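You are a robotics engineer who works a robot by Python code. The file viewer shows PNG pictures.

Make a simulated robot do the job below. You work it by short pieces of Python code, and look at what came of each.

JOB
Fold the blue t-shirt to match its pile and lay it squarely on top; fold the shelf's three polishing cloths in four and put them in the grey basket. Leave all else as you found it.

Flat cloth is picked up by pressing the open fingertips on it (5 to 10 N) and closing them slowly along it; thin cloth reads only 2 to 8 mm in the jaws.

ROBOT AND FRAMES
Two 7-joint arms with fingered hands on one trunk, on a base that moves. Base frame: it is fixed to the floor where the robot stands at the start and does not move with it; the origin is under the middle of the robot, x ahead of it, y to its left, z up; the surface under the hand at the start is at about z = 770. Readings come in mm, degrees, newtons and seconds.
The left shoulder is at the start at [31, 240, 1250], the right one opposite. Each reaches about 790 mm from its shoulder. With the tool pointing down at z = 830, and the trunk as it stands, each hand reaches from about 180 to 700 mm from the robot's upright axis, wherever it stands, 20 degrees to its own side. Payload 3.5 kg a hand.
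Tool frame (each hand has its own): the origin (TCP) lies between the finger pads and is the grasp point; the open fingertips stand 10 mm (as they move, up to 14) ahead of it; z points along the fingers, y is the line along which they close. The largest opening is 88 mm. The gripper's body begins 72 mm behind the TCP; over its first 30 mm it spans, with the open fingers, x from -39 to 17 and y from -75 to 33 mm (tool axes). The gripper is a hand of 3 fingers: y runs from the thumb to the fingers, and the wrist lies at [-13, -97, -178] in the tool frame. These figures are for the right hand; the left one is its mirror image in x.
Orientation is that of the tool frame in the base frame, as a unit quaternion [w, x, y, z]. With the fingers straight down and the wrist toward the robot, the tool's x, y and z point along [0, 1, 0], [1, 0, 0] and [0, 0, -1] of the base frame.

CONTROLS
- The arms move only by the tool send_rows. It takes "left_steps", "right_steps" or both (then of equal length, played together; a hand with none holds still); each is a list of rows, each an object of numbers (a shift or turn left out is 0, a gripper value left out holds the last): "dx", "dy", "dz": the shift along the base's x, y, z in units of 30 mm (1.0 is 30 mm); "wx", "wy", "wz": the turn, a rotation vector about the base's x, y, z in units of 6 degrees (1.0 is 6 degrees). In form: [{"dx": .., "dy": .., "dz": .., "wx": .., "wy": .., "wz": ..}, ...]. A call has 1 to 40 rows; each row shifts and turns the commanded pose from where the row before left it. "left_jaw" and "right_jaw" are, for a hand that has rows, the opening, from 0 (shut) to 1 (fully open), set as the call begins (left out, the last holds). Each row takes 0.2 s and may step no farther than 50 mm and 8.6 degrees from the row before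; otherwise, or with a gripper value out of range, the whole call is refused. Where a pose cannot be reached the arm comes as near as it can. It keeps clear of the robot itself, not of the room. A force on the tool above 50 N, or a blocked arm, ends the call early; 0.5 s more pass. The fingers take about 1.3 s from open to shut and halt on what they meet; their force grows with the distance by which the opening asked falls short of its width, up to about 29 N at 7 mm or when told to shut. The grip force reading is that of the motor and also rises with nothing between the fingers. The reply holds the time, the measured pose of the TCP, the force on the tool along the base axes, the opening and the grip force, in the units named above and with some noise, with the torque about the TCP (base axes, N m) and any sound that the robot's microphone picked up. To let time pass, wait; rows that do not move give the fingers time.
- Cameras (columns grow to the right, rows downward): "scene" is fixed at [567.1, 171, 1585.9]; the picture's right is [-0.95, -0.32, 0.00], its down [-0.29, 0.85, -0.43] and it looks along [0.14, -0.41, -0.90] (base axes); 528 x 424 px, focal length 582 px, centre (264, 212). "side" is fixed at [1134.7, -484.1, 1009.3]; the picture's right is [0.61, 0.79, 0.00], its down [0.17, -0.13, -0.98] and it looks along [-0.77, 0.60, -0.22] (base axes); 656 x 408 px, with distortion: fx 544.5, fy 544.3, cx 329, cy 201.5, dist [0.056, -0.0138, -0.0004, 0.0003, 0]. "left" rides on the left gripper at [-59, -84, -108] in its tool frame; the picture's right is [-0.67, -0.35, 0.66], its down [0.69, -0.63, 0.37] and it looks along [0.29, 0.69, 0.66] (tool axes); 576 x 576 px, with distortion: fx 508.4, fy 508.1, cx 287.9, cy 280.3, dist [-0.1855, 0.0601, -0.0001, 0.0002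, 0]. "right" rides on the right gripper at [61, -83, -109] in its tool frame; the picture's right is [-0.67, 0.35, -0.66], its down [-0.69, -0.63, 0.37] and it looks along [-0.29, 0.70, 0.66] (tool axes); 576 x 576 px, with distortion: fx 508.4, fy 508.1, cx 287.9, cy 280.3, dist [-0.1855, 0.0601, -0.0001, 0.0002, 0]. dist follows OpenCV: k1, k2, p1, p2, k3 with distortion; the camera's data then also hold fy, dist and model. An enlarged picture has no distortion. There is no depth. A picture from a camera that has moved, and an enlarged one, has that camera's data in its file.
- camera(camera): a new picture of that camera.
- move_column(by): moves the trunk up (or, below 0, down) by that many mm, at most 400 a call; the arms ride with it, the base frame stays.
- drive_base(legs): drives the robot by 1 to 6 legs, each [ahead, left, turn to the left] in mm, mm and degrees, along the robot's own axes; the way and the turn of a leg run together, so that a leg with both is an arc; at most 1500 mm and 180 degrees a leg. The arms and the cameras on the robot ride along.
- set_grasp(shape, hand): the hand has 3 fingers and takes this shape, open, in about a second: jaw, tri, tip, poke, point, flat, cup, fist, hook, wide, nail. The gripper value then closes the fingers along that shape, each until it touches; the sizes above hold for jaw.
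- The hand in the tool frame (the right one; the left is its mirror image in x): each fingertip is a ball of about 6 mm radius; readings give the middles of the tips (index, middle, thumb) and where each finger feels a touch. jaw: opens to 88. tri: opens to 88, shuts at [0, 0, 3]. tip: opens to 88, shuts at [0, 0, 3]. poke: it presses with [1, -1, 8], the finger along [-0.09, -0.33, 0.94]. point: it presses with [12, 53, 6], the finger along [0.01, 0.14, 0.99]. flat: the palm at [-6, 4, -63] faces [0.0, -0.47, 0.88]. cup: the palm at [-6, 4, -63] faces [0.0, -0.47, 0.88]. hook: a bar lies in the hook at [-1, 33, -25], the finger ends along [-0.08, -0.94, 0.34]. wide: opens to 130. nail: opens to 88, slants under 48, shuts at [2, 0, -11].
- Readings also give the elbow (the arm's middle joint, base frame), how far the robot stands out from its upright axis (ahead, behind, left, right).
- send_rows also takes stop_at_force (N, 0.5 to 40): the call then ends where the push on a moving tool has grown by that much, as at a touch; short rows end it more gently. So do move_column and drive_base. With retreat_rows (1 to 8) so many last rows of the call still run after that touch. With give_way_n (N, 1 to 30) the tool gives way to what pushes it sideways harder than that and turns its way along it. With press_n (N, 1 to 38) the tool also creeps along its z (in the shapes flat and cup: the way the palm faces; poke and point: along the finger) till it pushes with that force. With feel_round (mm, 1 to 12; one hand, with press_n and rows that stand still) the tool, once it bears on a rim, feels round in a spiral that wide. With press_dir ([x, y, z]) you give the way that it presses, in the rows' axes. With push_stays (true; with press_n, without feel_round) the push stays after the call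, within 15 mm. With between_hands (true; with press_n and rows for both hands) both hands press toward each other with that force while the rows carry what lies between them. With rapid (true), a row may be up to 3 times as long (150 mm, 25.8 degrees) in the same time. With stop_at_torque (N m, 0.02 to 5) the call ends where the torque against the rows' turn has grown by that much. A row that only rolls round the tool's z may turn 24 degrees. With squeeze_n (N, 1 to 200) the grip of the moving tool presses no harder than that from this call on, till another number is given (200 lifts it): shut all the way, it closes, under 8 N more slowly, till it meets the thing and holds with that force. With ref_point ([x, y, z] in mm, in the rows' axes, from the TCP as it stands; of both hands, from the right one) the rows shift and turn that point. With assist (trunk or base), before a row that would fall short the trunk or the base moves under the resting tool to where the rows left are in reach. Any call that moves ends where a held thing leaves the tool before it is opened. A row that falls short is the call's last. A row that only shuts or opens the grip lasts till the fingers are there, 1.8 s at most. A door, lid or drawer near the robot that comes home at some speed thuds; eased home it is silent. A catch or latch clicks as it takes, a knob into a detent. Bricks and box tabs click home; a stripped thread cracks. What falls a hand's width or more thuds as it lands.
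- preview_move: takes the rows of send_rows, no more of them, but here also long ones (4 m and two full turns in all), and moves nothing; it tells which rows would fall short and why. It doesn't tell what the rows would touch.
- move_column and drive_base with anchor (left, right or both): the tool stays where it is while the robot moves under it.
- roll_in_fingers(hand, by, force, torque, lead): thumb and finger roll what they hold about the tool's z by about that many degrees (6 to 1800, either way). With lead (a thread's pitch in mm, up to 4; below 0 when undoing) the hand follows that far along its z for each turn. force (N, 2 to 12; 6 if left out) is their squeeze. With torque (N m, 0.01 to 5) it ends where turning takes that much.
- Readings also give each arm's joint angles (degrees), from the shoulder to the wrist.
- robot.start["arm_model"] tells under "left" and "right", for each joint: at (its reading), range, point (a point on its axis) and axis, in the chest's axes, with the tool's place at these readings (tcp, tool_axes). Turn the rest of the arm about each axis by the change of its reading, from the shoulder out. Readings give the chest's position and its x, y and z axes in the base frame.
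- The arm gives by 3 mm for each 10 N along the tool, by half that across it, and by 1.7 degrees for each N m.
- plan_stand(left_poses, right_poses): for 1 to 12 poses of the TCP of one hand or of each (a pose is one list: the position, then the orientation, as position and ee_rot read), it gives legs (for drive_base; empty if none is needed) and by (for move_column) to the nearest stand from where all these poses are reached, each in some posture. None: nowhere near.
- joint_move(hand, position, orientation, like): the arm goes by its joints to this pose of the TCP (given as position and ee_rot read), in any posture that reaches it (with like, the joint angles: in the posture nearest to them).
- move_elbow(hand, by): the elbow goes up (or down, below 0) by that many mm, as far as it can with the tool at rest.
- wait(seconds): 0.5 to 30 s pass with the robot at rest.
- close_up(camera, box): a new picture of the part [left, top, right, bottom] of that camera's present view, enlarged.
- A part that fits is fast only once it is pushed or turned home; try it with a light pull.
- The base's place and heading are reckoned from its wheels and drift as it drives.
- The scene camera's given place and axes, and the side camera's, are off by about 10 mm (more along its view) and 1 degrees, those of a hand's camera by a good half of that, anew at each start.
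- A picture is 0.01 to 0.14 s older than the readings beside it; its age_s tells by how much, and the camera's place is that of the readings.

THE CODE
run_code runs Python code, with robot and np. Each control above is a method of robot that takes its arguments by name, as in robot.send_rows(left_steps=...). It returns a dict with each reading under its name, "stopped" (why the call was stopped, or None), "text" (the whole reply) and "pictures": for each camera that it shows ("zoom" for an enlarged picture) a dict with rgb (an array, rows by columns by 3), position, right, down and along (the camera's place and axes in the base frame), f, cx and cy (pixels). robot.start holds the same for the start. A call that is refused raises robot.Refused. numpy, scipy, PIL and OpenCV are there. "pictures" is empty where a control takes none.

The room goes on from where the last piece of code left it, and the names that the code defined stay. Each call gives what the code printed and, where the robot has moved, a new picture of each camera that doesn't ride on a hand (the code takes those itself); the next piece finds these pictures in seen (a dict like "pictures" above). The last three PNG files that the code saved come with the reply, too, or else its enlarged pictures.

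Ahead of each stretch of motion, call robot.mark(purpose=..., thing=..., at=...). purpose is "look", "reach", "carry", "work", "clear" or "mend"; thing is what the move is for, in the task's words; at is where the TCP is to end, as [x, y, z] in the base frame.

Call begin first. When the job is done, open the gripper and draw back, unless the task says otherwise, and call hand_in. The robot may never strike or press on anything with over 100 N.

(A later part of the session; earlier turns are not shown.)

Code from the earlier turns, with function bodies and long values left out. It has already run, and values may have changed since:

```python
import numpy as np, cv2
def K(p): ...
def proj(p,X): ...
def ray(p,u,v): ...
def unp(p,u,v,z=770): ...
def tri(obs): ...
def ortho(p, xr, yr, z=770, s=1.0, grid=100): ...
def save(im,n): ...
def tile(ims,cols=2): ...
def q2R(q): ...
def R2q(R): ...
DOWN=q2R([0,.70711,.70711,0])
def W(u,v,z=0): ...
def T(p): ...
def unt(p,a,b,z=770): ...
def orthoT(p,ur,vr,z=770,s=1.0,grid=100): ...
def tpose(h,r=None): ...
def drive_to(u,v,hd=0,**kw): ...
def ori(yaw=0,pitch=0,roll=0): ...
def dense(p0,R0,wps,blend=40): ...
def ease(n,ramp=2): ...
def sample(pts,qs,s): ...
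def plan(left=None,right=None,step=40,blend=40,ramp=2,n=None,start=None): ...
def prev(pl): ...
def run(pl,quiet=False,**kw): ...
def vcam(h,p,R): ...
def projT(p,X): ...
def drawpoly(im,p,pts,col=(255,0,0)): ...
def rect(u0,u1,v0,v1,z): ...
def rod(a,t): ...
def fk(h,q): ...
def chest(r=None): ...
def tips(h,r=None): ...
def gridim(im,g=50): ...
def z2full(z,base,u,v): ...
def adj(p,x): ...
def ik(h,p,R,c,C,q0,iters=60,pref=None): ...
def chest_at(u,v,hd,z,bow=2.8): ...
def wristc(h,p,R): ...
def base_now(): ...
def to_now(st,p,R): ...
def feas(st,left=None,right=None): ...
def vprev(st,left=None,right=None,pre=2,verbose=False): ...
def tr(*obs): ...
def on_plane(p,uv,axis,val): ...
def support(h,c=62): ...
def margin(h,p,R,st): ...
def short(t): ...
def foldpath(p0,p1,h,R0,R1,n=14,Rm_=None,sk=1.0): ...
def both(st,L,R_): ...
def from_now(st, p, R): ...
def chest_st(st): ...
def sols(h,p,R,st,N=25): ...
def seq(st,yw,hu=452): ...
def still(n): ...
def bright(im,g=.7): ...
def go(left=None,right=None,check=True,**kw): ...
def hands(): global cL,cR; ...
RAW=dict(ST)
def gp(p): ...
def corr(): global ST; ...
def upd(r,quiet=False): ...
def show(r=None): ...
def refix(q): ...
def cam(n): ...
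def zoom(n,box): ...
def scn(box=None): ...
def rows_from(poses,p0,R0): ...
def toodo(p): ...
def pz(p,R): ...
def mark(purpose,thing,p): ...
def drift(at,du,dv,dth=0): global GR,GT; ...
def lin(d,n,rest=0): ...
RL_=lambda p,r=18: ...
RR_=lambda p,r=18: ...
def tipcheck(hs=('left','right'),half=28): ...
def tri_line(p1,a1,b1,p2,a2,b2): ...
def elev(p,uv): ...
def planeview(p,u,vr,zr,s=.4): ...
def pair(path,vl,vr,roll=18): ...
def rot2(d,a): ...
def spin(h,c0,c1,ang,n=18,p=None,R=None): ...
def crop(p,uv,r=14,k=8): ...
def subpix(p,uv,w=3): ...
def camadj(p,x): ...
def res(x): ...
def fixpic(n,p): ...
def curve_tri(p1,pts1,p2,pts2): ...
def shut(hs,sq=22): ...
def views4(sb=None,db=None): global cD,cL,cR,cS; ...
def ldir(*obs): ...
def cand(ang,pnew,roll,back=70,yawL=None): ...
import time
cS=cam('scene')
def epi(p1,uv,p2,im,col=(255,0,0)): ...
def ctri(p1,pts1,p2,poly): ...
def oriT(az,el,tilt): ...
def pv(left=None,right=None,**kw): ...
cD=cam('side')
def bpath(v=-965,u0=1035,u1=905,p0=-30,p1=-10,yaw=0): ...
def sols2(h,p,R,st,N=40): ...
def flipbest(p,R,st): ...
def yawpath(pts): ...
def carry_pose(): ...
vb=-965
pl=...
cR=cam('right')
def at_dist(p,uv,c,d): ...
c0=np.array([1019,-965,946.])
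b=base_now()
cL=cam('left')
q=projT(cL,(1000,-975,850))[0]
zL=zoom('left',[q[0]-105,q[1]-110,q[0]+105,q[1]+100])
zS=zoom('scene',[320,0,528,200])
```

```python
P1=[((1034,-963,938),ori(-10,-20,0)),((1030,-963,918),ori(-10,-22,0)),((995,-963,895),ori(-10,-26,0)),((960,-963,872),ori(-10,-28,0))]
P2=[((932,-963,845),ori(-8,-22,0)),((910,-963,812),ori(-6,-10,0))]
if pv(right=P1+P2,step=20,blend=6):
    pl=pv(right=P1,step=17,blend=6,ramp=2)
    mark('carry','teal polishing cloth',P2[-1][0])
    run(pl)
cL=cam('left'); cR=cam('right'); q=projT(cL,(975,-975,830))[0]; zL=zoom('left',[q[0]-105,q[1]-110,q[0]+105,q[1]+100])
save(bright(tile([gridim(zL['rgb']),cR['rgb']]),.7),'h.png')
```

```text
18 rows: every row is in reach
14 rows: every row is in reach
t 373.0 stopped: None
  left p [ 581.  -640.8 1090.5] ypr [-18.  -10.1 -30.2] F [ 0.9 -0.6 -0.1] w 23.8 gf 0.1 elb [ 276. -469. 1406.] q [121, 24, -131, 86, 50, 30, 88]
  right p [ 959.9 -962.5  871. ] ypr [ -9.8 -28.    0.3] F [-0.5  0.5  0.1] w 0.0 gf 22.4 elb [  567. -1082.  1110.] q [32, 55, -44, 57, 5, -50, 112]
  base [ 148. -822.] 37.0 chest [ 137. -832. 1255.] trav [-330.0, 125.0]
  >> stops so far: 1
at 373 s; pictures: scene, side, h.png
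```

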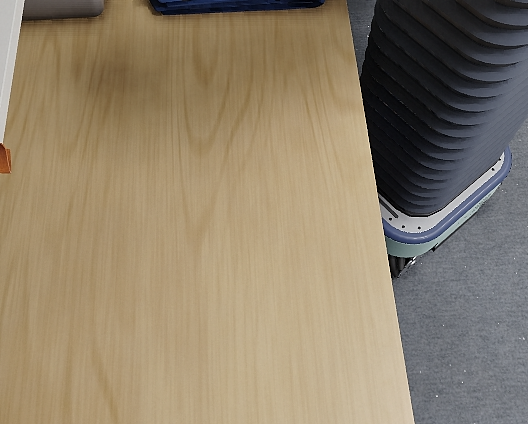

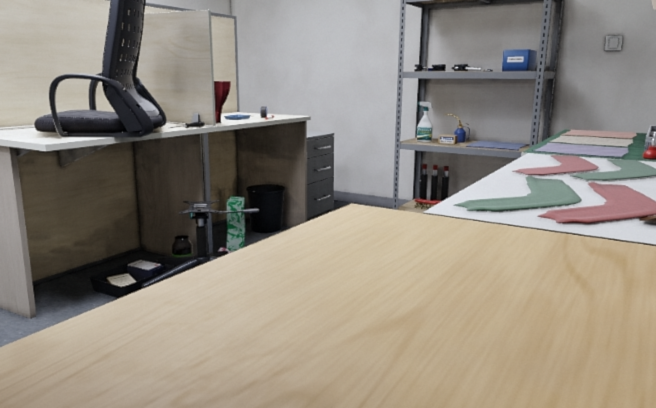

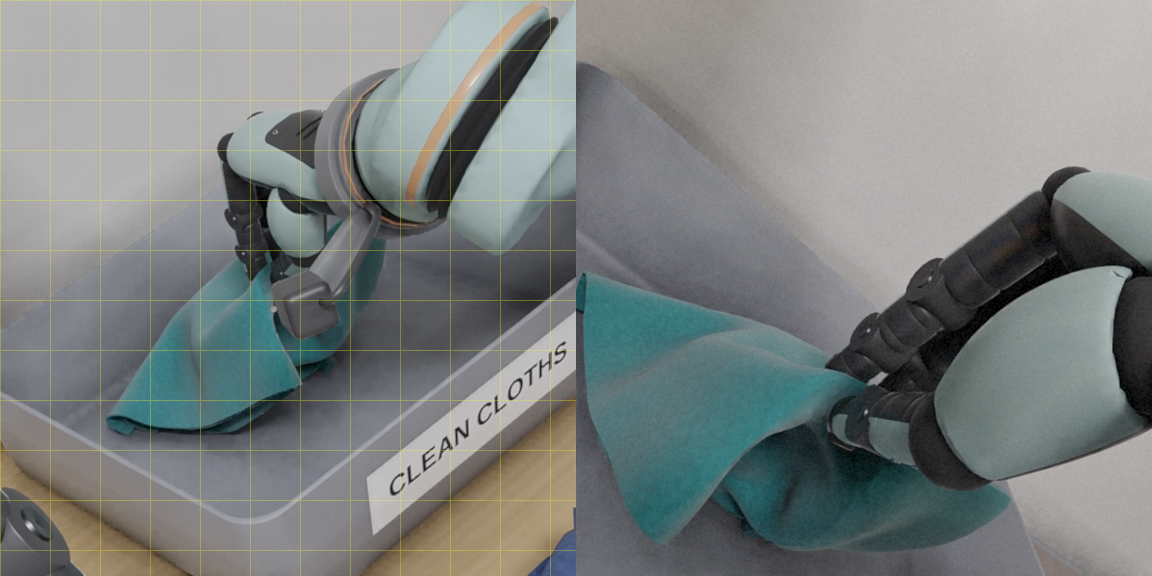

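```python
zR=zoom('right',[0,250,440,576]); q=projT(cL,(985,-945,800))[0]; zL=zoom('left',[q[0]-62,q[1]-62,q[0]+62,q[1]+62])
save(bright(tile([gridim(zL['rgb']),gridim(zR['rgb'])]),.55),'h.png')
```

```text
at 373 s; pictures: h.png
```

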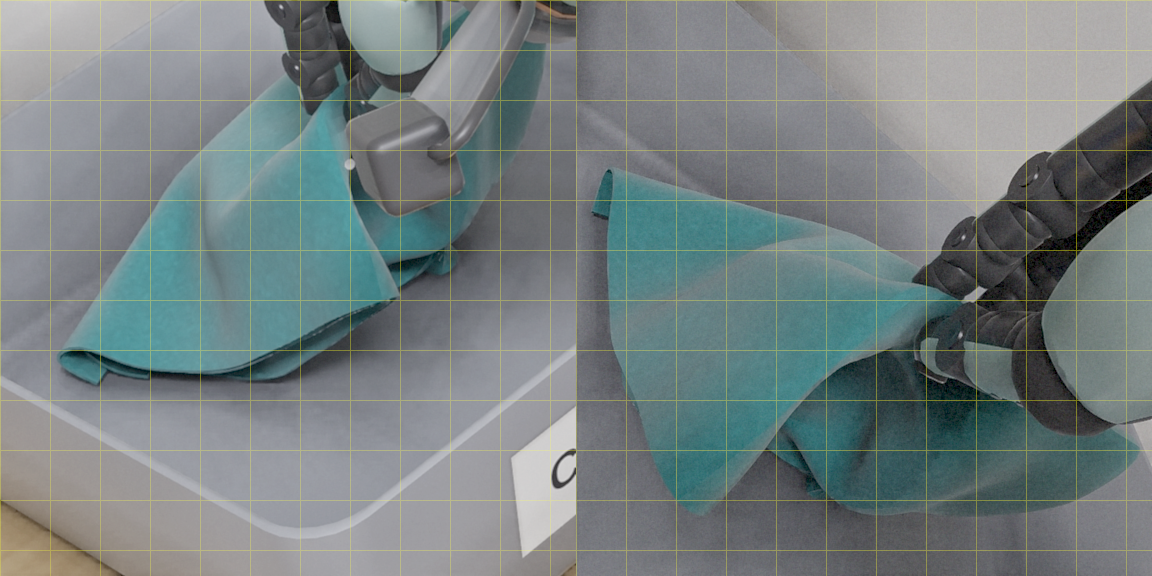

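```python
print('far-left fold',tr((zL,60,355),(zR,35,172)),'tip',tr((zL,97,384),(zR,30,220)),'ridge left end',tr((zL,398,295),(zR,125,512)),'bunch',tr((zL,447,274),(zR,236,497)))
print(on_plane(zL,(447,274),2,776).round(),on_plane(zR,(236,497),2,776).round(),on_plane(zL,(280,380),2,776).round(), at_dist(zR,(565,455),(960,-962,880),72))
```

```text
far-left fold (array([1044.5, -894.4,  786.3]), array([0., 0.])) tip (array([1044.8, -903.9,  767.9]), array([0.2, 0.2])) ridge left end (array([ 924.3, -939.3,  824.8]), array([0.8, 0.8])) bunch (array([  980. , -1003.5,   771.7]), array([0., 0.]))
[  975. -1000.   776.] [  977. -1000.   776.] [ 982. -932.  776.] [array([ 894., -944.,  904.]), array([  953., -1033.,   872.])]
at 373 s; pictures: none, as the robot has not moved
```

```python
P1=[((925,-965,884),ori(-8,-28,0)),((872,-967,888),ori(-4,-28,0))]
pl=pv(right=P1,step=17,blend=10,ramp=2)
if pl:
    mark('mend','teal polishing cloth',P1[-1][0])
    run(pl)
def bview(c=(975,-965,810),hw=85):
    global cL,cR,zL
    cL=cam('left'); cR=cam('right'); q=projT(cL,c)[0]; zL=zoom('left',[q[0]-hw,q[1]-hw,q[0]+hw,q[1]+hw])
    save(bright(tile([gridim(zL['rgb']),gridim(cR['rgb'])]),.6),'h.png')
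bview()
```

```text
8 rows: every row is in reach
t 374.9 stopped: None
  left p [ 580.9 -640.8 1090.6] ypr [-18.  -10.1 -30.2] F [ 1.7 -2.3 -0.6] w 23.8 gf 0.1 elb [ 277. -469. 1406.] q [121, 24, -131, 86, 50, 30, 88]
  right p [ 871.6 -967.   888.3] ypr [ -4.2 -28.   -0.4] F [-0.  -0.5 -1.1] w 0.0 gf 22.6 elb [  533. -1164.  1129.] q [16, 67, -39, 88, 8, -64, 120]
  base [ 148. -822.] 37.0 chest [ 137. -832. 1255.] trav [-330.0, 125.0]
  >> stops so far: 1
at 375 s; pictures: scene, side, h.png
```

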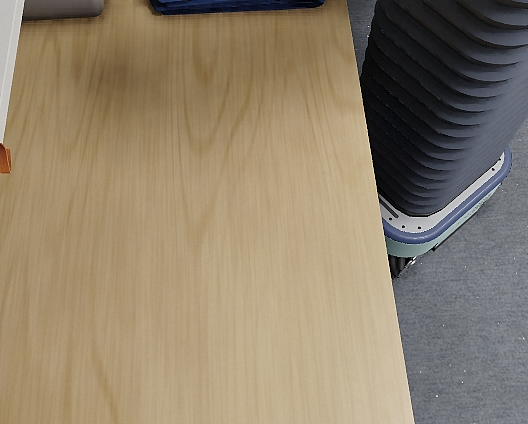

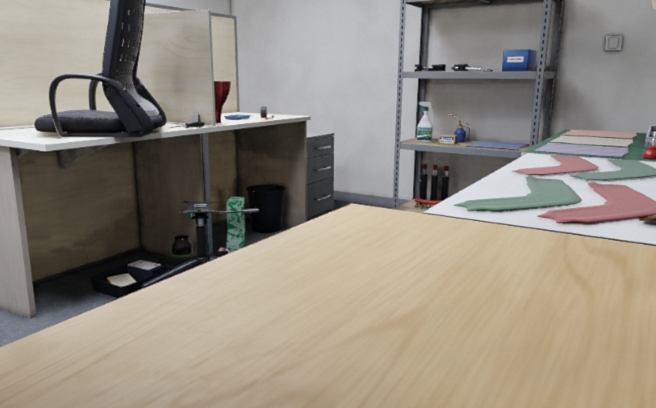

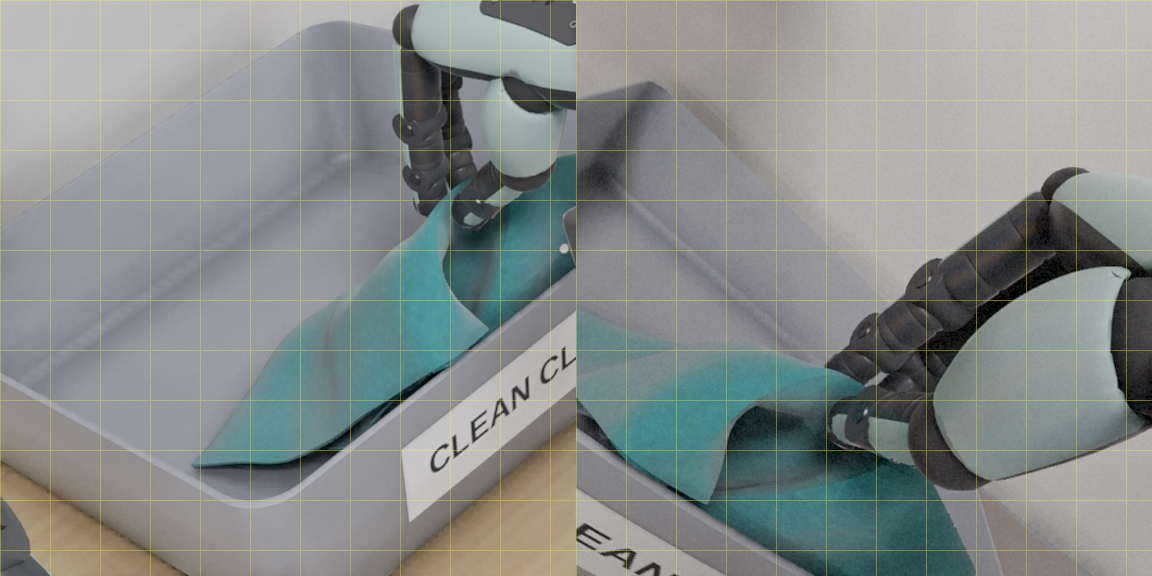

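```python
print(on_plane(zL,(192,465),2,775).round(), tr((zL,489,329),(cR,132,503)))
P1=[((900,-967,868),ori(-3,-34,0)),((928,-968,838),ori(-2,-30,0))]
pl=pv(right=P1,step=14,blend=10,ramp=2)
if pl:
    mark('carry','teal polishing cloth',(920,-968,805))
    run(pl)
bview()
```

```text
[ 962. -890.  775.] (array([ 847.4, -953.8,  845.6]), array([0.7, 0.7]))
8 rows: every row is in reach
t 376.9 stopped: None
  left p [ 581.  -640.7 1090.6] ypr [-18.  -10.1 -30.2] F [ 0.8 -1.3 -0.4] w 23.8 gf 0.0 elb [ 276. -469. 1406.] q [121, 24, -131, 86, 50, 30, 88]
  right p [ 928.5 -967.9  837.4] ypr [ -2.2 -29.9   0.4] F [-2.   0.3  1. ] w 0.0 gf 21.8 elb [  547. -1109.  1097.] q [25, 56, -44, 61, -9, -43, 121]
  base [ 148. -822.] 37.0 chest [ 137. -832. 1255.] trav [-330.0, 125.0]
  >> stops so far: 1
at 377 s; pictures: scene, side, h.png
```

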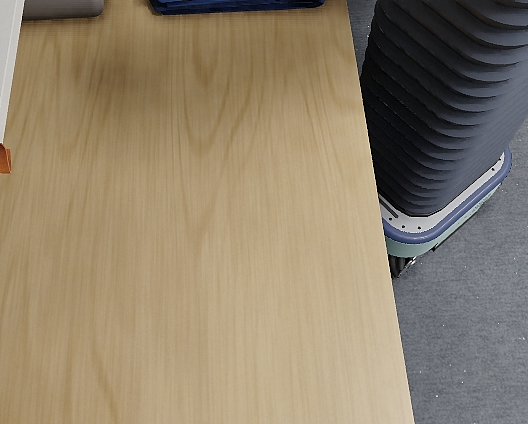

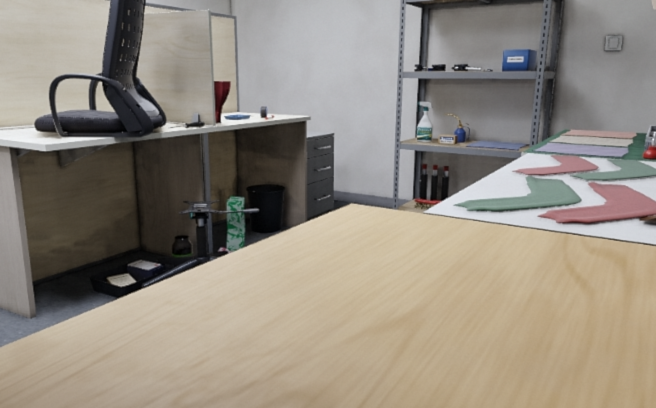

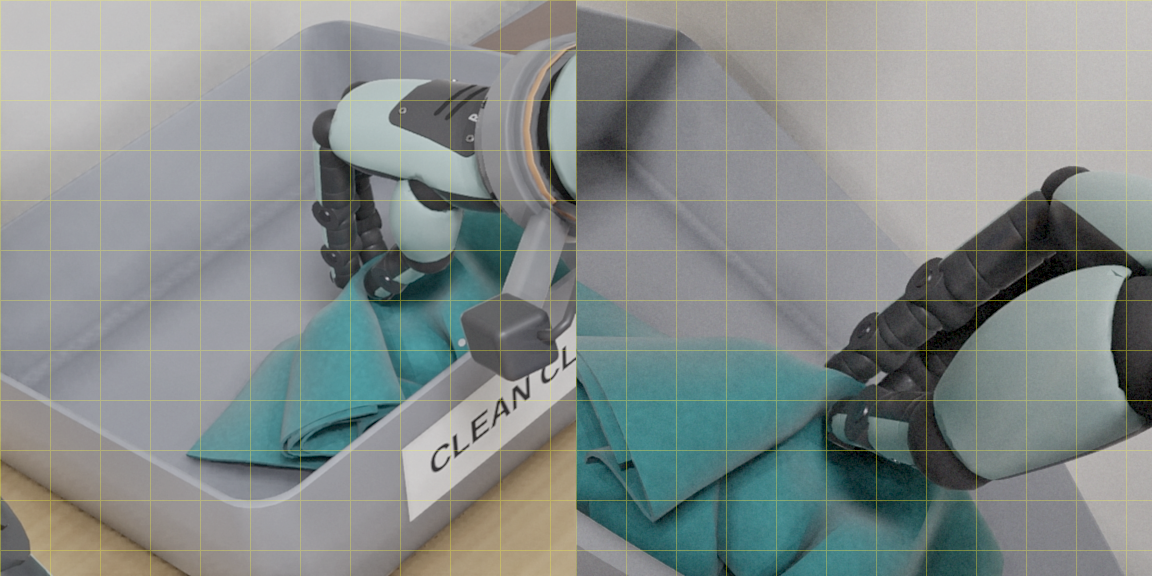

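```python
for pit in (0,-10,-20,-30):
    for u in (1010,1000,990,980,970,960,950):
        t=robot.preview_move(right_steps=rows_from([((900,-960,930),ori(0,0,0)),((u,-960,822),ori(0,pit,0))],*tpose('right')))['text']
        if 'every row' in t: print(pit,u); break
P1=[((915,-965,890),ori(0,-15,0)),((905,-960,950),ori(0,3,0))]
pl=pv(right=P1,step=22,blend=15,ramp=2)
if pl:
    mark('mend','teal polishing cloth',P1[-1][0])
    run({k:v+still(1) for k,v in pl.items()})
bview((920,-965,860),100)
```

```text
0 950
-10 970
-20 980
-30 980
11 rows: every row is in reach
t 379.6 stopped: None
  left p [ 581.  -640.8 1090.5] ypr [-18.  -10.1 -30.2] F [ 0.7 -2.1 -0.4] w 23.8 gf 0.0 elb [ 276. -469. 1406.] q [121, 24, -131, 86, 50, 30, 88]
  right p [ 904.9 -959.4  951. ] ypr [0.4 3.2 0.1] F [-0.1 -0.7 -0.1] w 0.0 gf 22.2 elb [  587. -1127.  1222.] q [45, 77, -57, 72, 77, -57, 70]
  base [ 148. -822.] 37.0 chest [ 138. -832. 1254.] trav [-330.0, 125.0]
  >> stops so far: 1
at 380 s; pictures: scene, side, h.png
```

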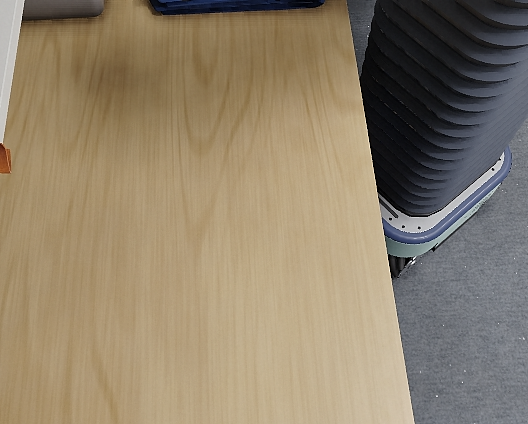

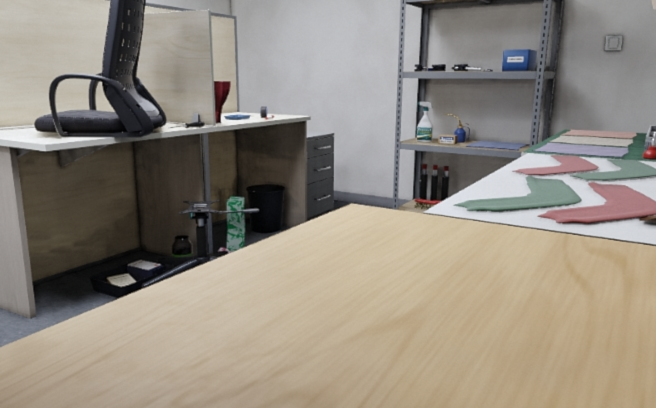

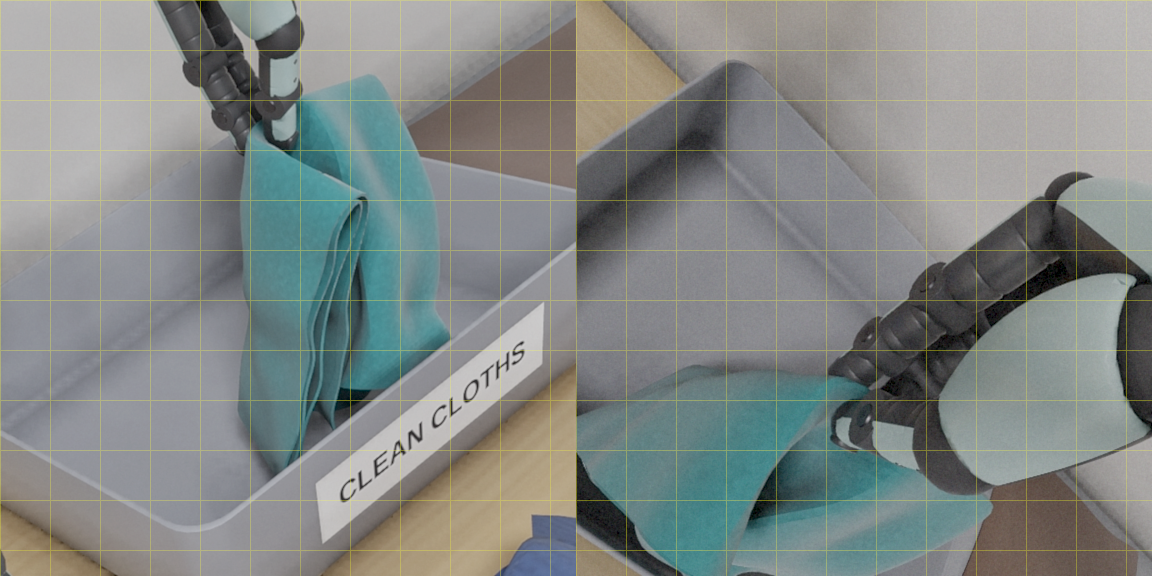

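```python
print('top plate z', on_plane(cD,(160,86),0,357).round())
save(bright(orthoT(cS,(-50,450),(-760,-240),z=1035,s=.8,grid=50),.6),'a.png')
s=scn(); save(bright(orthoT(s,(-200,500),(-1150,-400),z=765,s=1.0,grid=50),.6),'b.png')
print(base_now())
```

```text
top plate z [ 357. -396. 1001.]
(np.float64(148.17816835335034), np.float64(-821.6275608433517), np.float64(37.0), np.float64(1254.5000000000002))
at 381 s; pictures: a.png, b.png
```

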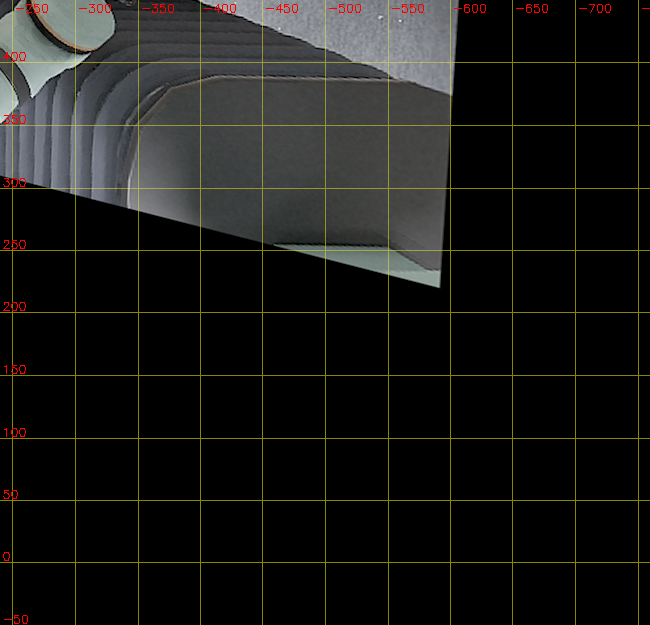

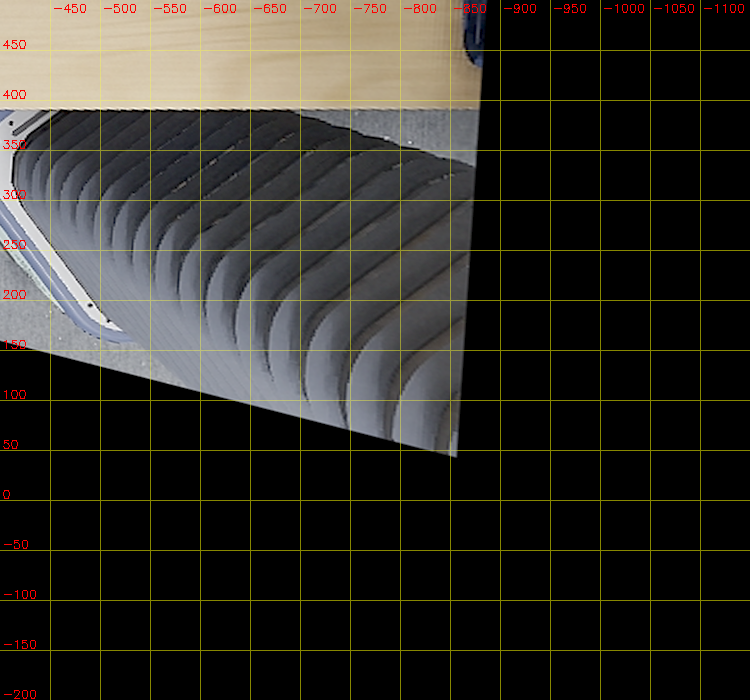

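```python
mark('mend','teal polishing cloth',(905,-959,951))
r=drive_to(153,-775,63,anchor='both')
print([l for l in r['text'].split('\n') if 'lean' in l or 'stop' in l or 'short' in l])
for pit in (10,0,-10,-20):
    for u in range(1060,950,-10):
        t=robot.preview_move(right_steps=rows_from([((900,-960,930),ori(0,0,0)),((u,-960,815),ori(0,pit,0))],*tpose('right')))['text']
        if 'every row' in t: print(pit,u); break
bview((920,-965,860),110)
print('rim near-left, far-left', on_plane(zL,(190,530),2,840))
```

```text
t 383.2 stopped: None
  left p [ 580.9 -639.3 1089.8] ypr [-17.9 -10.2 -29.8] F [-0.2 -0.3  0.3] w 23.8 gf 0.1 elb [ 260. -493. 1389.] q [123, 8, -128, 74, 45, 36, 94]
  right p [ 905.5 -958.1  950.7] ypr [ 0.4  3.  -0.3] F [-1.2 -0.3  0.5] w 0.0 gf 22.4 elb [  606. -1098.  1288.] q [25, 99, -57, 83, 78, -40, 75]
  base [ 149. -800.] 48.8 chest [ 145. -813. 1254.] trav [-330.0, 125.0]
  >> stops so far: 1 | cut short: leg 1
['stops so far: 1', 'cut short: leg 1']
0 980
-10 1000
-20 1010
rim near-left, far-left [ 847.81459399 -832.18652712  840.        ]
at 384 s; pictures: scene, side, h.png
```

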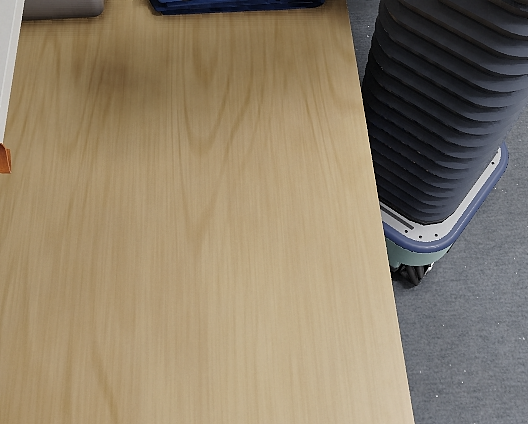

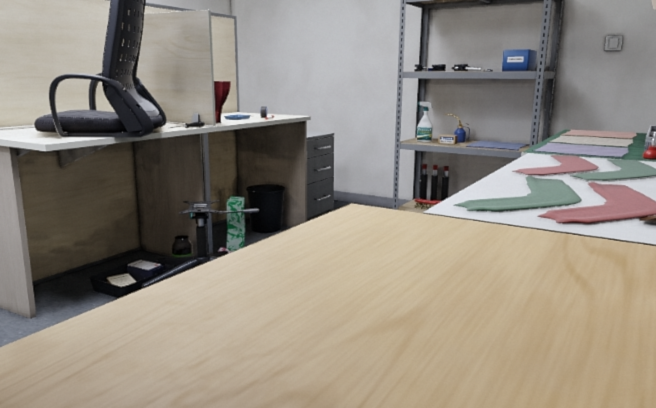

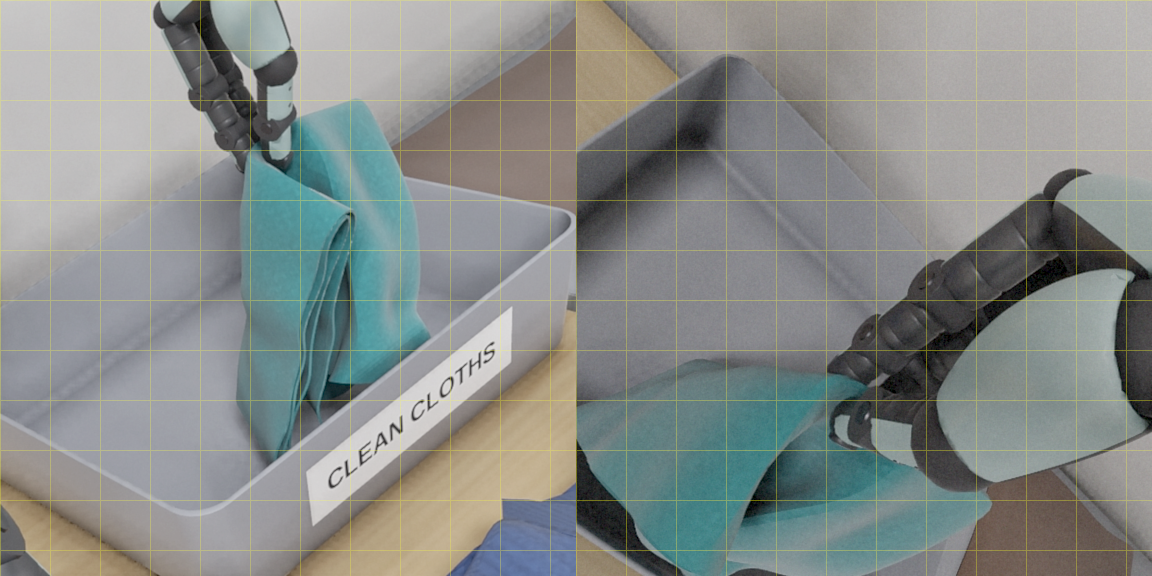

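```python
vb=-960
P1=[((878,vb,942),ori(0,3,0)),((882,vb,921),ori(0,3,0)),((917,vb,905),ori(0,2,0)),((962,vb,882),ori(0,-4,0)),((995,vb,850),ori(0,-13,0)),((1008,vb,820),ori(0,-19,0))]
pl=pv(right=P1,step=18,blend=7,ramp=2)
if pl:
    mark('carry','teal polishing cloth',P1[-1][0])
    run(pl)
bview((960,-965,820),90)
```

```text
15 rows: every row is in reach
t 387.9 stopped: None
  left p [ 580.9 -639.3 1089.8] ypr [-17.9 -10.3 -29.8] F [-1.1  0.2  0.5] w 23.8 gf 0.0 elb [ 260. -493. 1389.] q [123, 8, -128, 74, 45, 36, 94]
  right p [1008.6 -959.7  819.7] ypr [  0.  -18.8  -0.3] F [-1.1  0.5 -0.2] w 0.0 gf 22.3 elb [ 612. -993. 1110.] q [28, 58, -44, 27, 21, -12, 83]
  base [ 149. -800.] 48.8 chest [ 145. -813. 1254.] trav [-330.0, 125.0]
  >> stops so far: 1
at 388 s; pictures: scene, side, h.png
```

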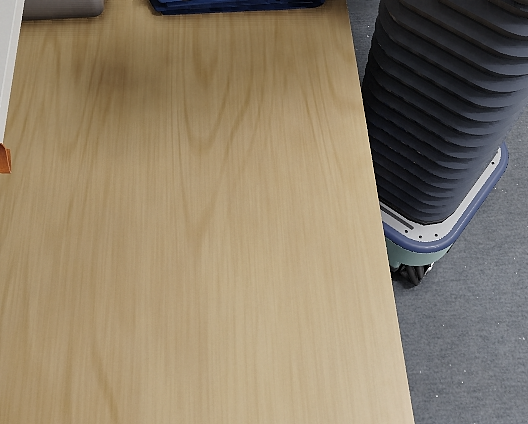

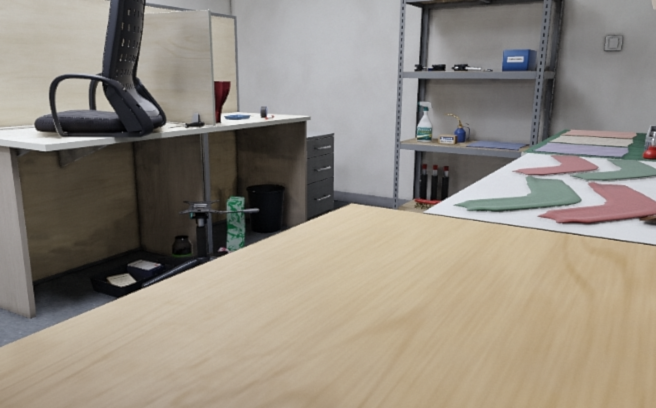

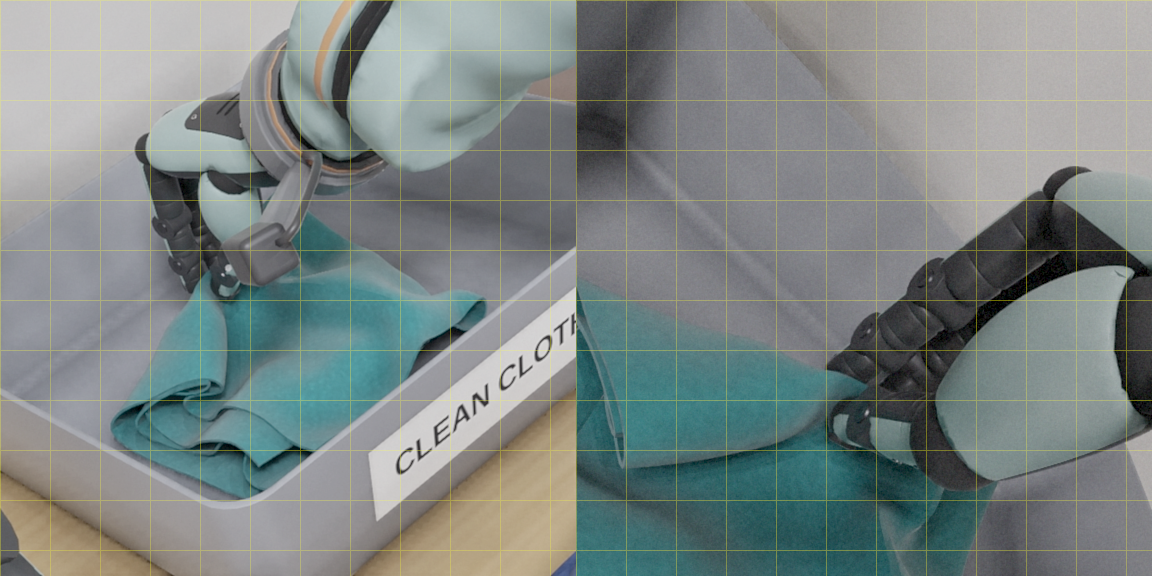

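```python
q=projT(cL,(965,-940,790))[0]; zL=zoom('left',[q[0]-68,q[1]-68,q[0]+68,q[1]+68]); zR=zoom('right',[0,250,460,576])
save(bright(tile([gridim(zL['rgb']),gridim(zR['rgb'])]),.55),'h.png')
```

```text
at 388 s; pictures: h.png
```

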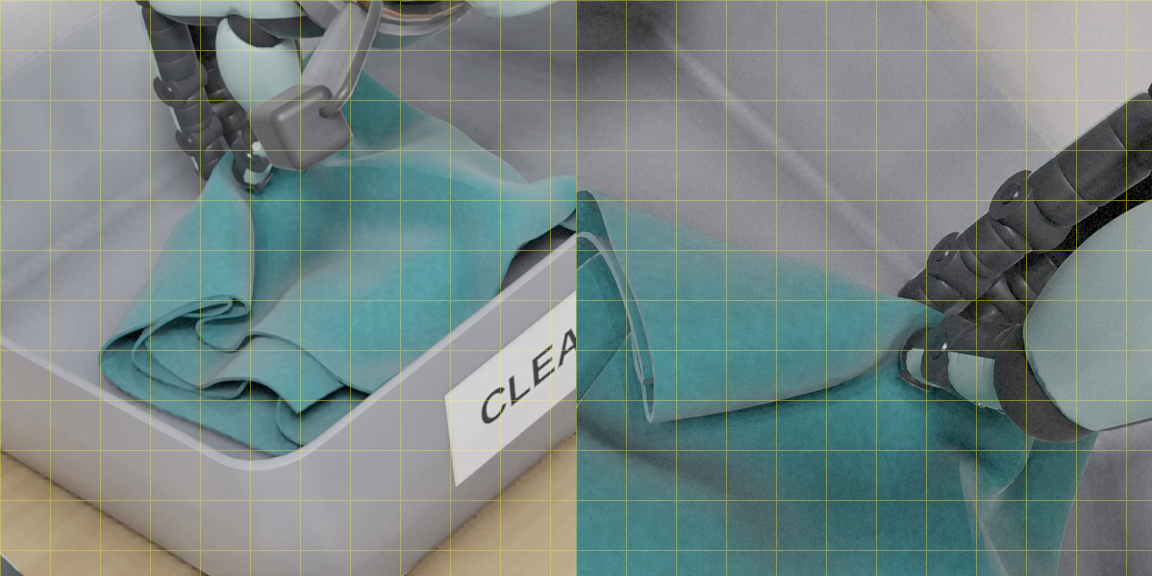

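```python
print('ridge left end',tr((zL,243,303),(zR,75,418)),'outer fold',tr((zL,101,358),(zR,8,193)))
mark('mend','teal polishing cloth',(1008,-960,820))
r=drive_to(160,-778,66,anchor='right')
print([l for l in r['text'].split('\n') if 'lean' in l or 'stop' in l or 'short' in l])
for v_,z_ in ((-960,815),(-890,790)):
  for pit in (10,0,-10,-20):
    for u in range(1070,950,-10):
        t=robot.preview_move(right_steps=rows_from([((u,v_,z_),ori(0,pit,0))],*tpose('right')))['text']
        if 'every row' in t: print(v_,z_,pit,u); break
bview((960,-965,820),90)
```

```text
ridge left end (array([ 961.3, -920.8,  799.2]), array([0., 0.])) outer fold (array([1000.6, -885. ,  784.9]), array([0.8, 0.8]))
t 390.9 stopped: None
  left p [ 525.1 -497.7 1089.8] ypr [ -0.7 -10.4 -29.9] F [ 0.2 -2.6  0.8] w 23.8 gf 0.0 elb [ 175. -453. 1388.] q [123, 8, -128, 74, 45, 37, 95]
  right p [1007.7 -958.8  820.1] ypr [  0.3 -19.2  -0.2] F [ 1.6 -0.2  1.2] w 0.0 gf 21.5 elb [  623. -1004.  1126.] q [-16, 65, -9, 46, 0, -14, 107]
  base [ 162. -780.] 66.1 chest [ 160. -794. 1254.] trav [-329.0, 125.0]
  >> stops so far: 1
['stops so far: 1']
-960 815 10 990
-960 815 0 1010
-960 815 -10 1030
-960 815 -20 1040
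-890 790 10 980
-890 790 0 1010
-890 790 -10 1020
-890 790 -20 1030
Traceback (most recent call last):
  File "code173", line 10, in <module>
    bview((960,-965,820),90)
    ~~~~~^^^^^^^^^^^^^^^^^^^
  File "code166", line 8, in bview
    cL=cam('left'); cR=cam('right'); q=projT(cL,c)[0]; zL=zoom('left',[q[0]-hw,q[1]-hw,q[0]+hw,q[1]+hw])
                                                          ~~~~^^^^^^^^^^^^^^^^^^^^^^^^^^^^^^^^^^^^^^^^^^
  File "code39", line 36, in zoom
    def zoom(n,box): return fixpic(n,robot.close_up(camera=n,box=[int(b) for b in box])['pictures']['zoom'])
                                     ~~~~~~~~~~~~~~^^^^^^^^^^^^^^^^^^^^^^^^^^^^^^^^^^^^
Refused: 627 is not a number from 0 to 576
at 391 s; pictures: scene, side
```

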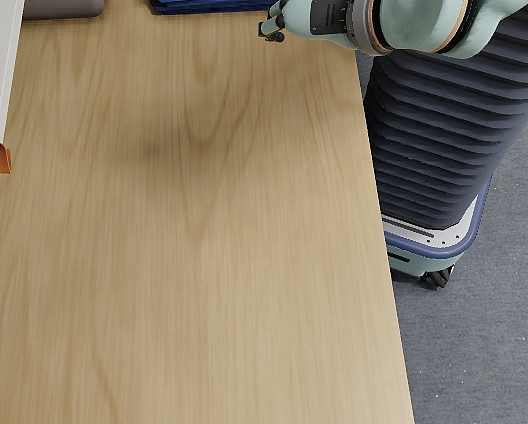

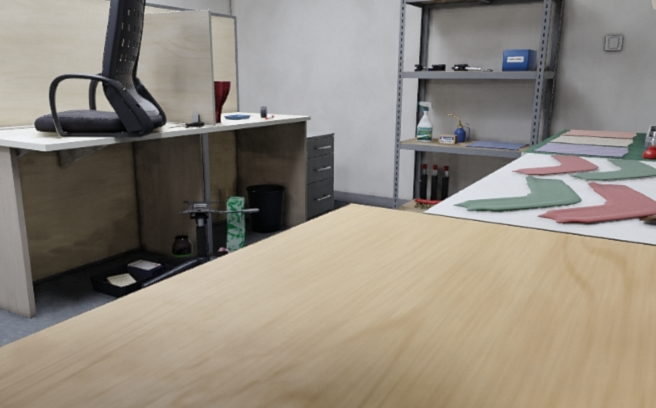

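```python
def bview(c=(975,-965,810),hw=85,g=.6):
    global cL,cR,zL
    cL=cam('left'); cR=cam('right'); q=np.clip(projT(cL,c)[0],hw,576-hw); zL=zoom('left',[q[0]-hw,q[1]-hw,q[0]+hw,q[1]+hw])
    save(bright(tile([gridim(zL['rgb']),gridim(cR['rgb'])]),g),'h.png')
pl=pv(right=[((1020,-960,808),ori(0,-8,0))],step=18,ramp=1)
if pl:
    mark('carry','teal polishing cloth',(1020,-960,808))
    run(pl,quiet=True)
    upd(robot.send_rows(right_steps=still(4),right_jaw=0.3,squeeze_n=200))
bview((960,-965,820),75)
```

```text
5 rows: every row is in reach
t 394.1 stopped: None
  left p [ 525.2 -498.1 1089.8] ypr [ -0.7 -10.3 -29.8] F [-0.7 -2.  -0.1] w 23.8 gf 0.1 elb [ 175. -453. 1389.] q [123, 8, -128, 74, 45, 37, 94]
  right p [1021.3 -960.3  807.5] ypr [-0.2 -8.1 -0.1] F [ 0.2 -0.6  0.9] w 26.7 gf 0.1 elb [ 659. -918. 1125.] q [15, 69, -93, 18, 31, 13, 124]
  base [ 162. -780.] 66.1 chest [ 160. -794. 1254.] trav [-329.0, 125.0]
  >> stops so far: 1
at 394 s; pictures: scene, side, h.png
```

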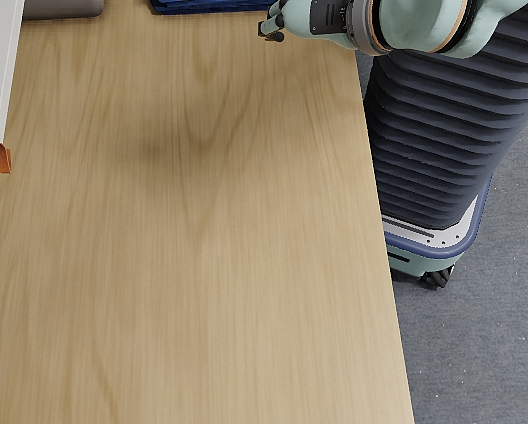

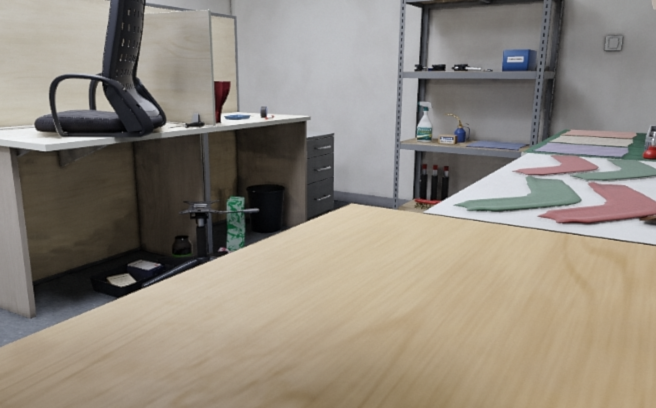

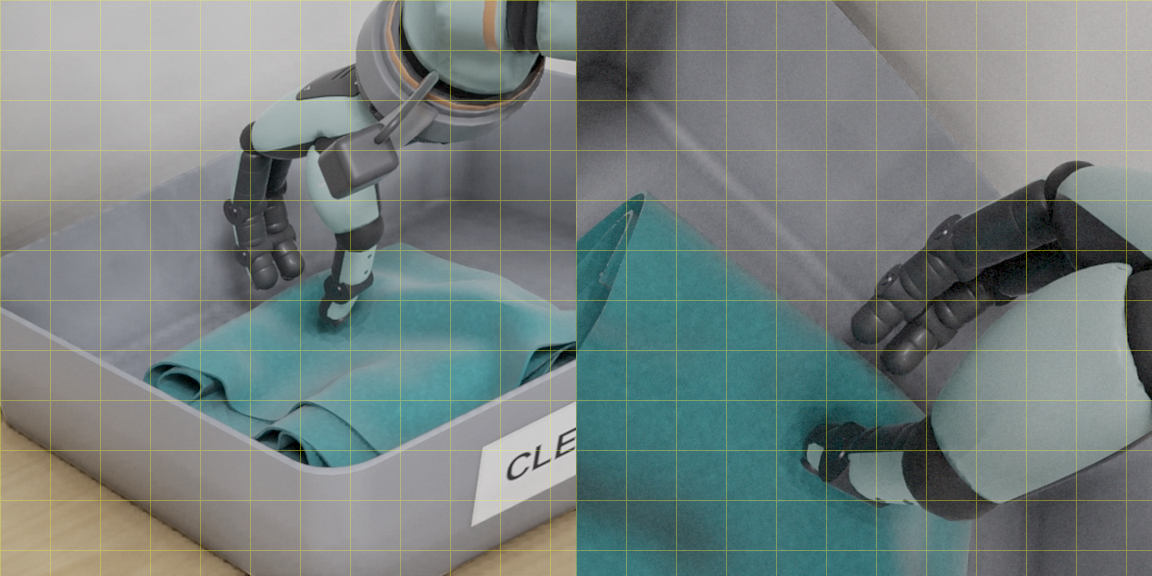

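```python
cor=[(875,-885,780),(875,-1035,780),(1035,-885,780),(1035,-1035,780)]
for p_,R_ in [((880,-1000,930),ori(0,15,0)),((860,-1000,950),ori(10,20,0)),((860,-990,950),ori(0,25,10)),((840,-990,960),ori(0,20,0)),((840,-1000,930),ori(0,20,-10)),((850,-980,950),ori(-10,20,0)),((830,-960,960),ori(-15,25,0))]:
    vc=vcam('right',p_,R_); print(p_,(R_*DOWN.inv()).as_euler('ZYX',degrees=True).round(),T(vc['position']).round(),projT(vc,cor).round().tolist()); pv(right=[((1005,-960,870),None),(p_,R_)])
```

```text
(880, -1000, 930) [ 0. 15.  0.] [ 828. -939. 1056.] [[-38.0, 246.0], [177.0, 434.0], [162.0, 79.0], [315.0, 243.0]]
8 rows: every row is in reach
(860, -1000, 950) [10. 20.  0.] [ 810. -947. 1080.] [[41.0, 194.0], [196.0, 396.0], [239.0, 80.0], [353.0, 250.0]]
8 rows: every row is in reach
(860, -990, 950) [-0. 25. 10.] [ 835. -948. 1092.] [[68.0, 251.0], [264.0, 398.0], [225.0, 79.0], [385.0, 213.0]]
9 rows: every row is in reach
(840, -990, 960) [ 0. 20.  0.] [ 800. -929. 1090.] [[48.0, 205.0], [224.0, 370.0], [215.0, 61.0], [348.0, 209.0]]
9 rows: every row is in reach
(840, -1000, 930) [  0.  20. -10.] [ 795. -921. 1049.] [[22.0, 126.0], [201.0, 338.0], [228.0, -6.0], [347.0, 179.0]]
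9 rows: every row is in reach
(850, -980, 950) [-10.  20.   0.] [ 821. -913. 1080.] [[24.0, 242.0], [235.0, 376.0], [172.0, 53.0], [334.0, 187.0]]
9 rows: every row is in reach
(830, -960, 960) [-15.  25.   0.] [ 818. -893. 1093.] [[79.0, 224.0], [282.0, 335.0], [202.0, 29.0], [365.0, 148.0]]
9 rows: every row is in reach
at 394 s; pictures: scene, side
```

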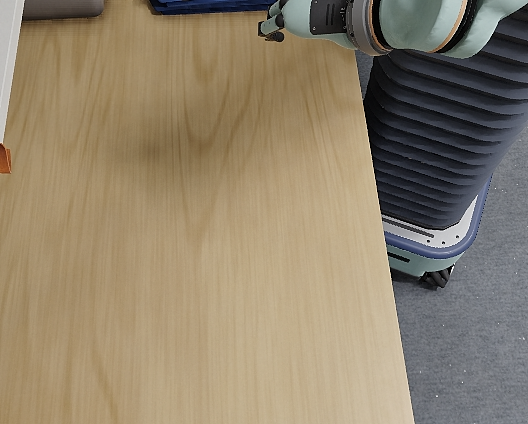

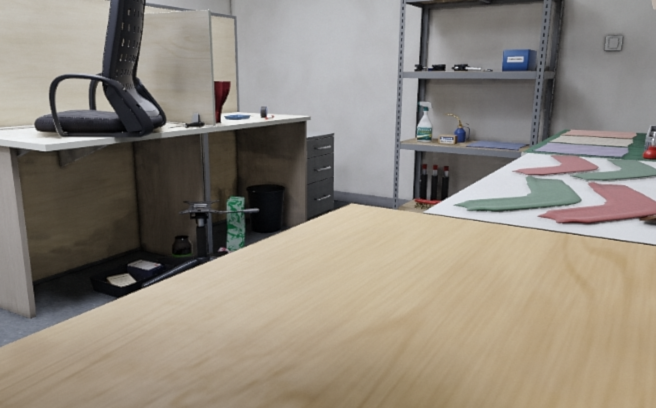

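```python
pl=pv(right=[((1000,-962,875),ori(0,-5,0)),((835,-985,955),ori(-3,21,0))],step=40,blend=25)
mark('clear','teal polishing cloth',(835,-985,955))
run(pl)
cR=cam('right'); zR=zoom('right',[0,20,400,420]); bview((950,-965,800),70)
save(bright(tile([zL['rgb'],zR['rgb']]),.6),'h.png'); save(bright(orthoT(cR,(830,1110),(-1140,-820),z=782,s=.5,grid=50),.6),'a.png')
```

```text
9 rows: every row is in reach
t 397.4 stopped: None
  left p [ 525.4 -498.2 1089.8] ypr [ -0.7 -10.3 -29.8] F [ 0.9 -0.2  0.9] w 23.8 gf 0.0 elb [ 175. -452. 1388.] q [123, 8, -128, 74, 44, 36, 95]
  right p [ 834.6 -985.4  955.3] ypr [-2.9 21.3  0. ] F [ 1.2 -2.4  1. ] w 26.6 gf 0.1 elb [ 636. -971. 1390.] q [17, 123, -95, 93, -20, 17, 170]
  base [ 162. -780.] 66.1 chest [ 160. -794. 1255.] trav [-329.0, 125.0]
  >> stops so far: 1
at 397 s; pictures: scene, side, h.png, a.png
```

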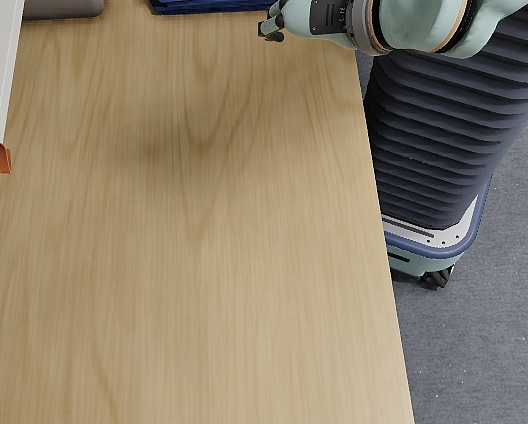

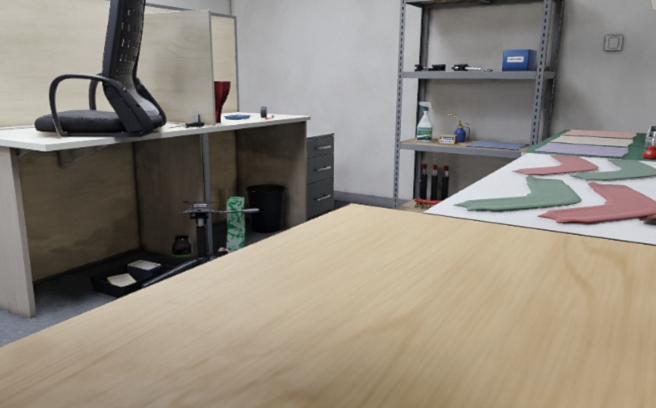

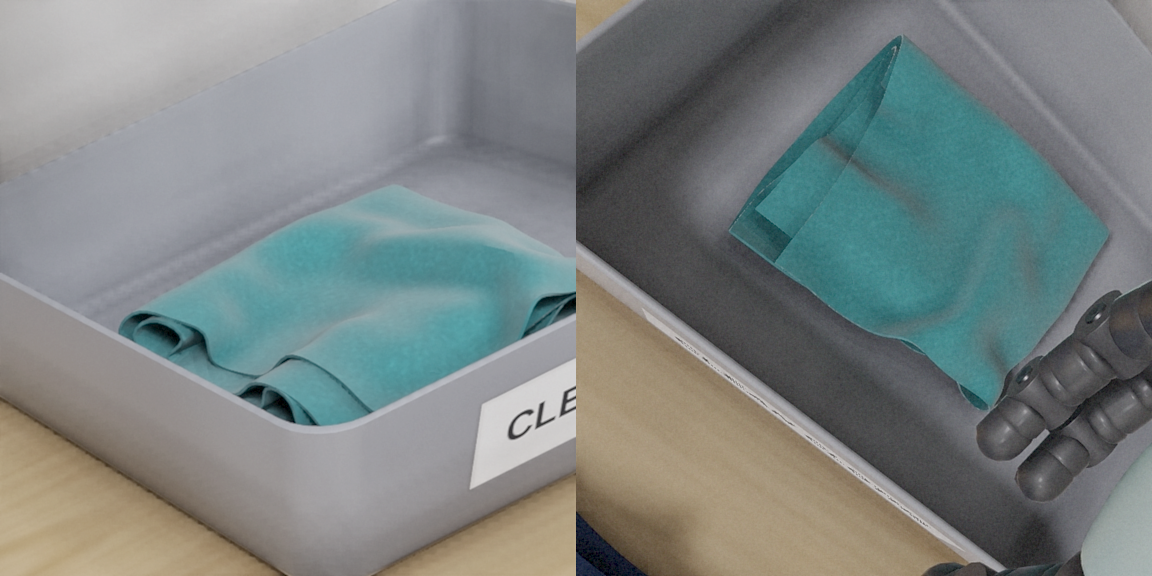

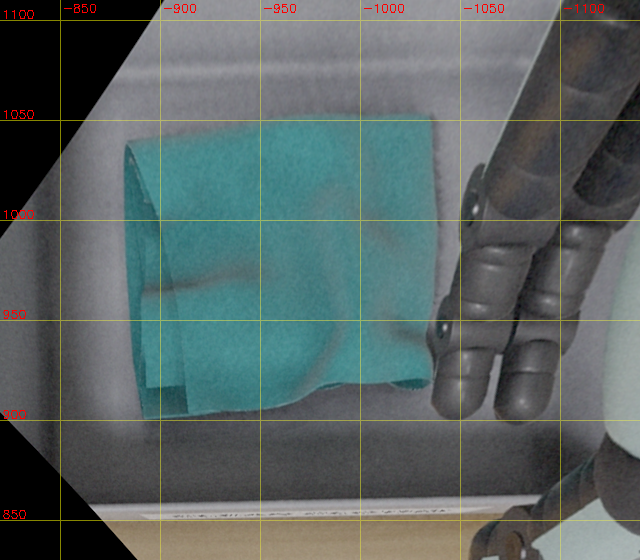

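```python
mark('reach','orange polishing cloth',(590,-640,1090))
r=drive_to(185,-400,0)
print([l for l in r['text'].split('\n') if 'lean' in l or 'stop' in l or 'short' in l])
hands()
```

```text
t 400.9 stopped: None
  left p [ 587.3 -623.9 1089.9] ypr [-68.5 -10.2 -29.8] F [-2.9 -1.6  0.9] w 23.8 gf 0.0 elb [ 498. -281. 1388.] q [123, 8, -128, 74, 44, 36, 95]
  right p [  254.3 -1094.3   953.7] ypr [-70.7  21.3   0.1] F [-2.2 -0.4  2.4] w 26.6 gf 0.0 elb [ 193. -905. 1390.] q [17, 122, -95, 93, -20, 17, 170]
  base [ 193. -392.] -1.9 chest [ 175. -398. 1254.] trav [-330.0, 125.0]
  >> stops so far: 1 | cut short: leg 1
['stops so far: 1', 'cut short: leg 1']
at 401 s; pictures: scene, side, h.png
```

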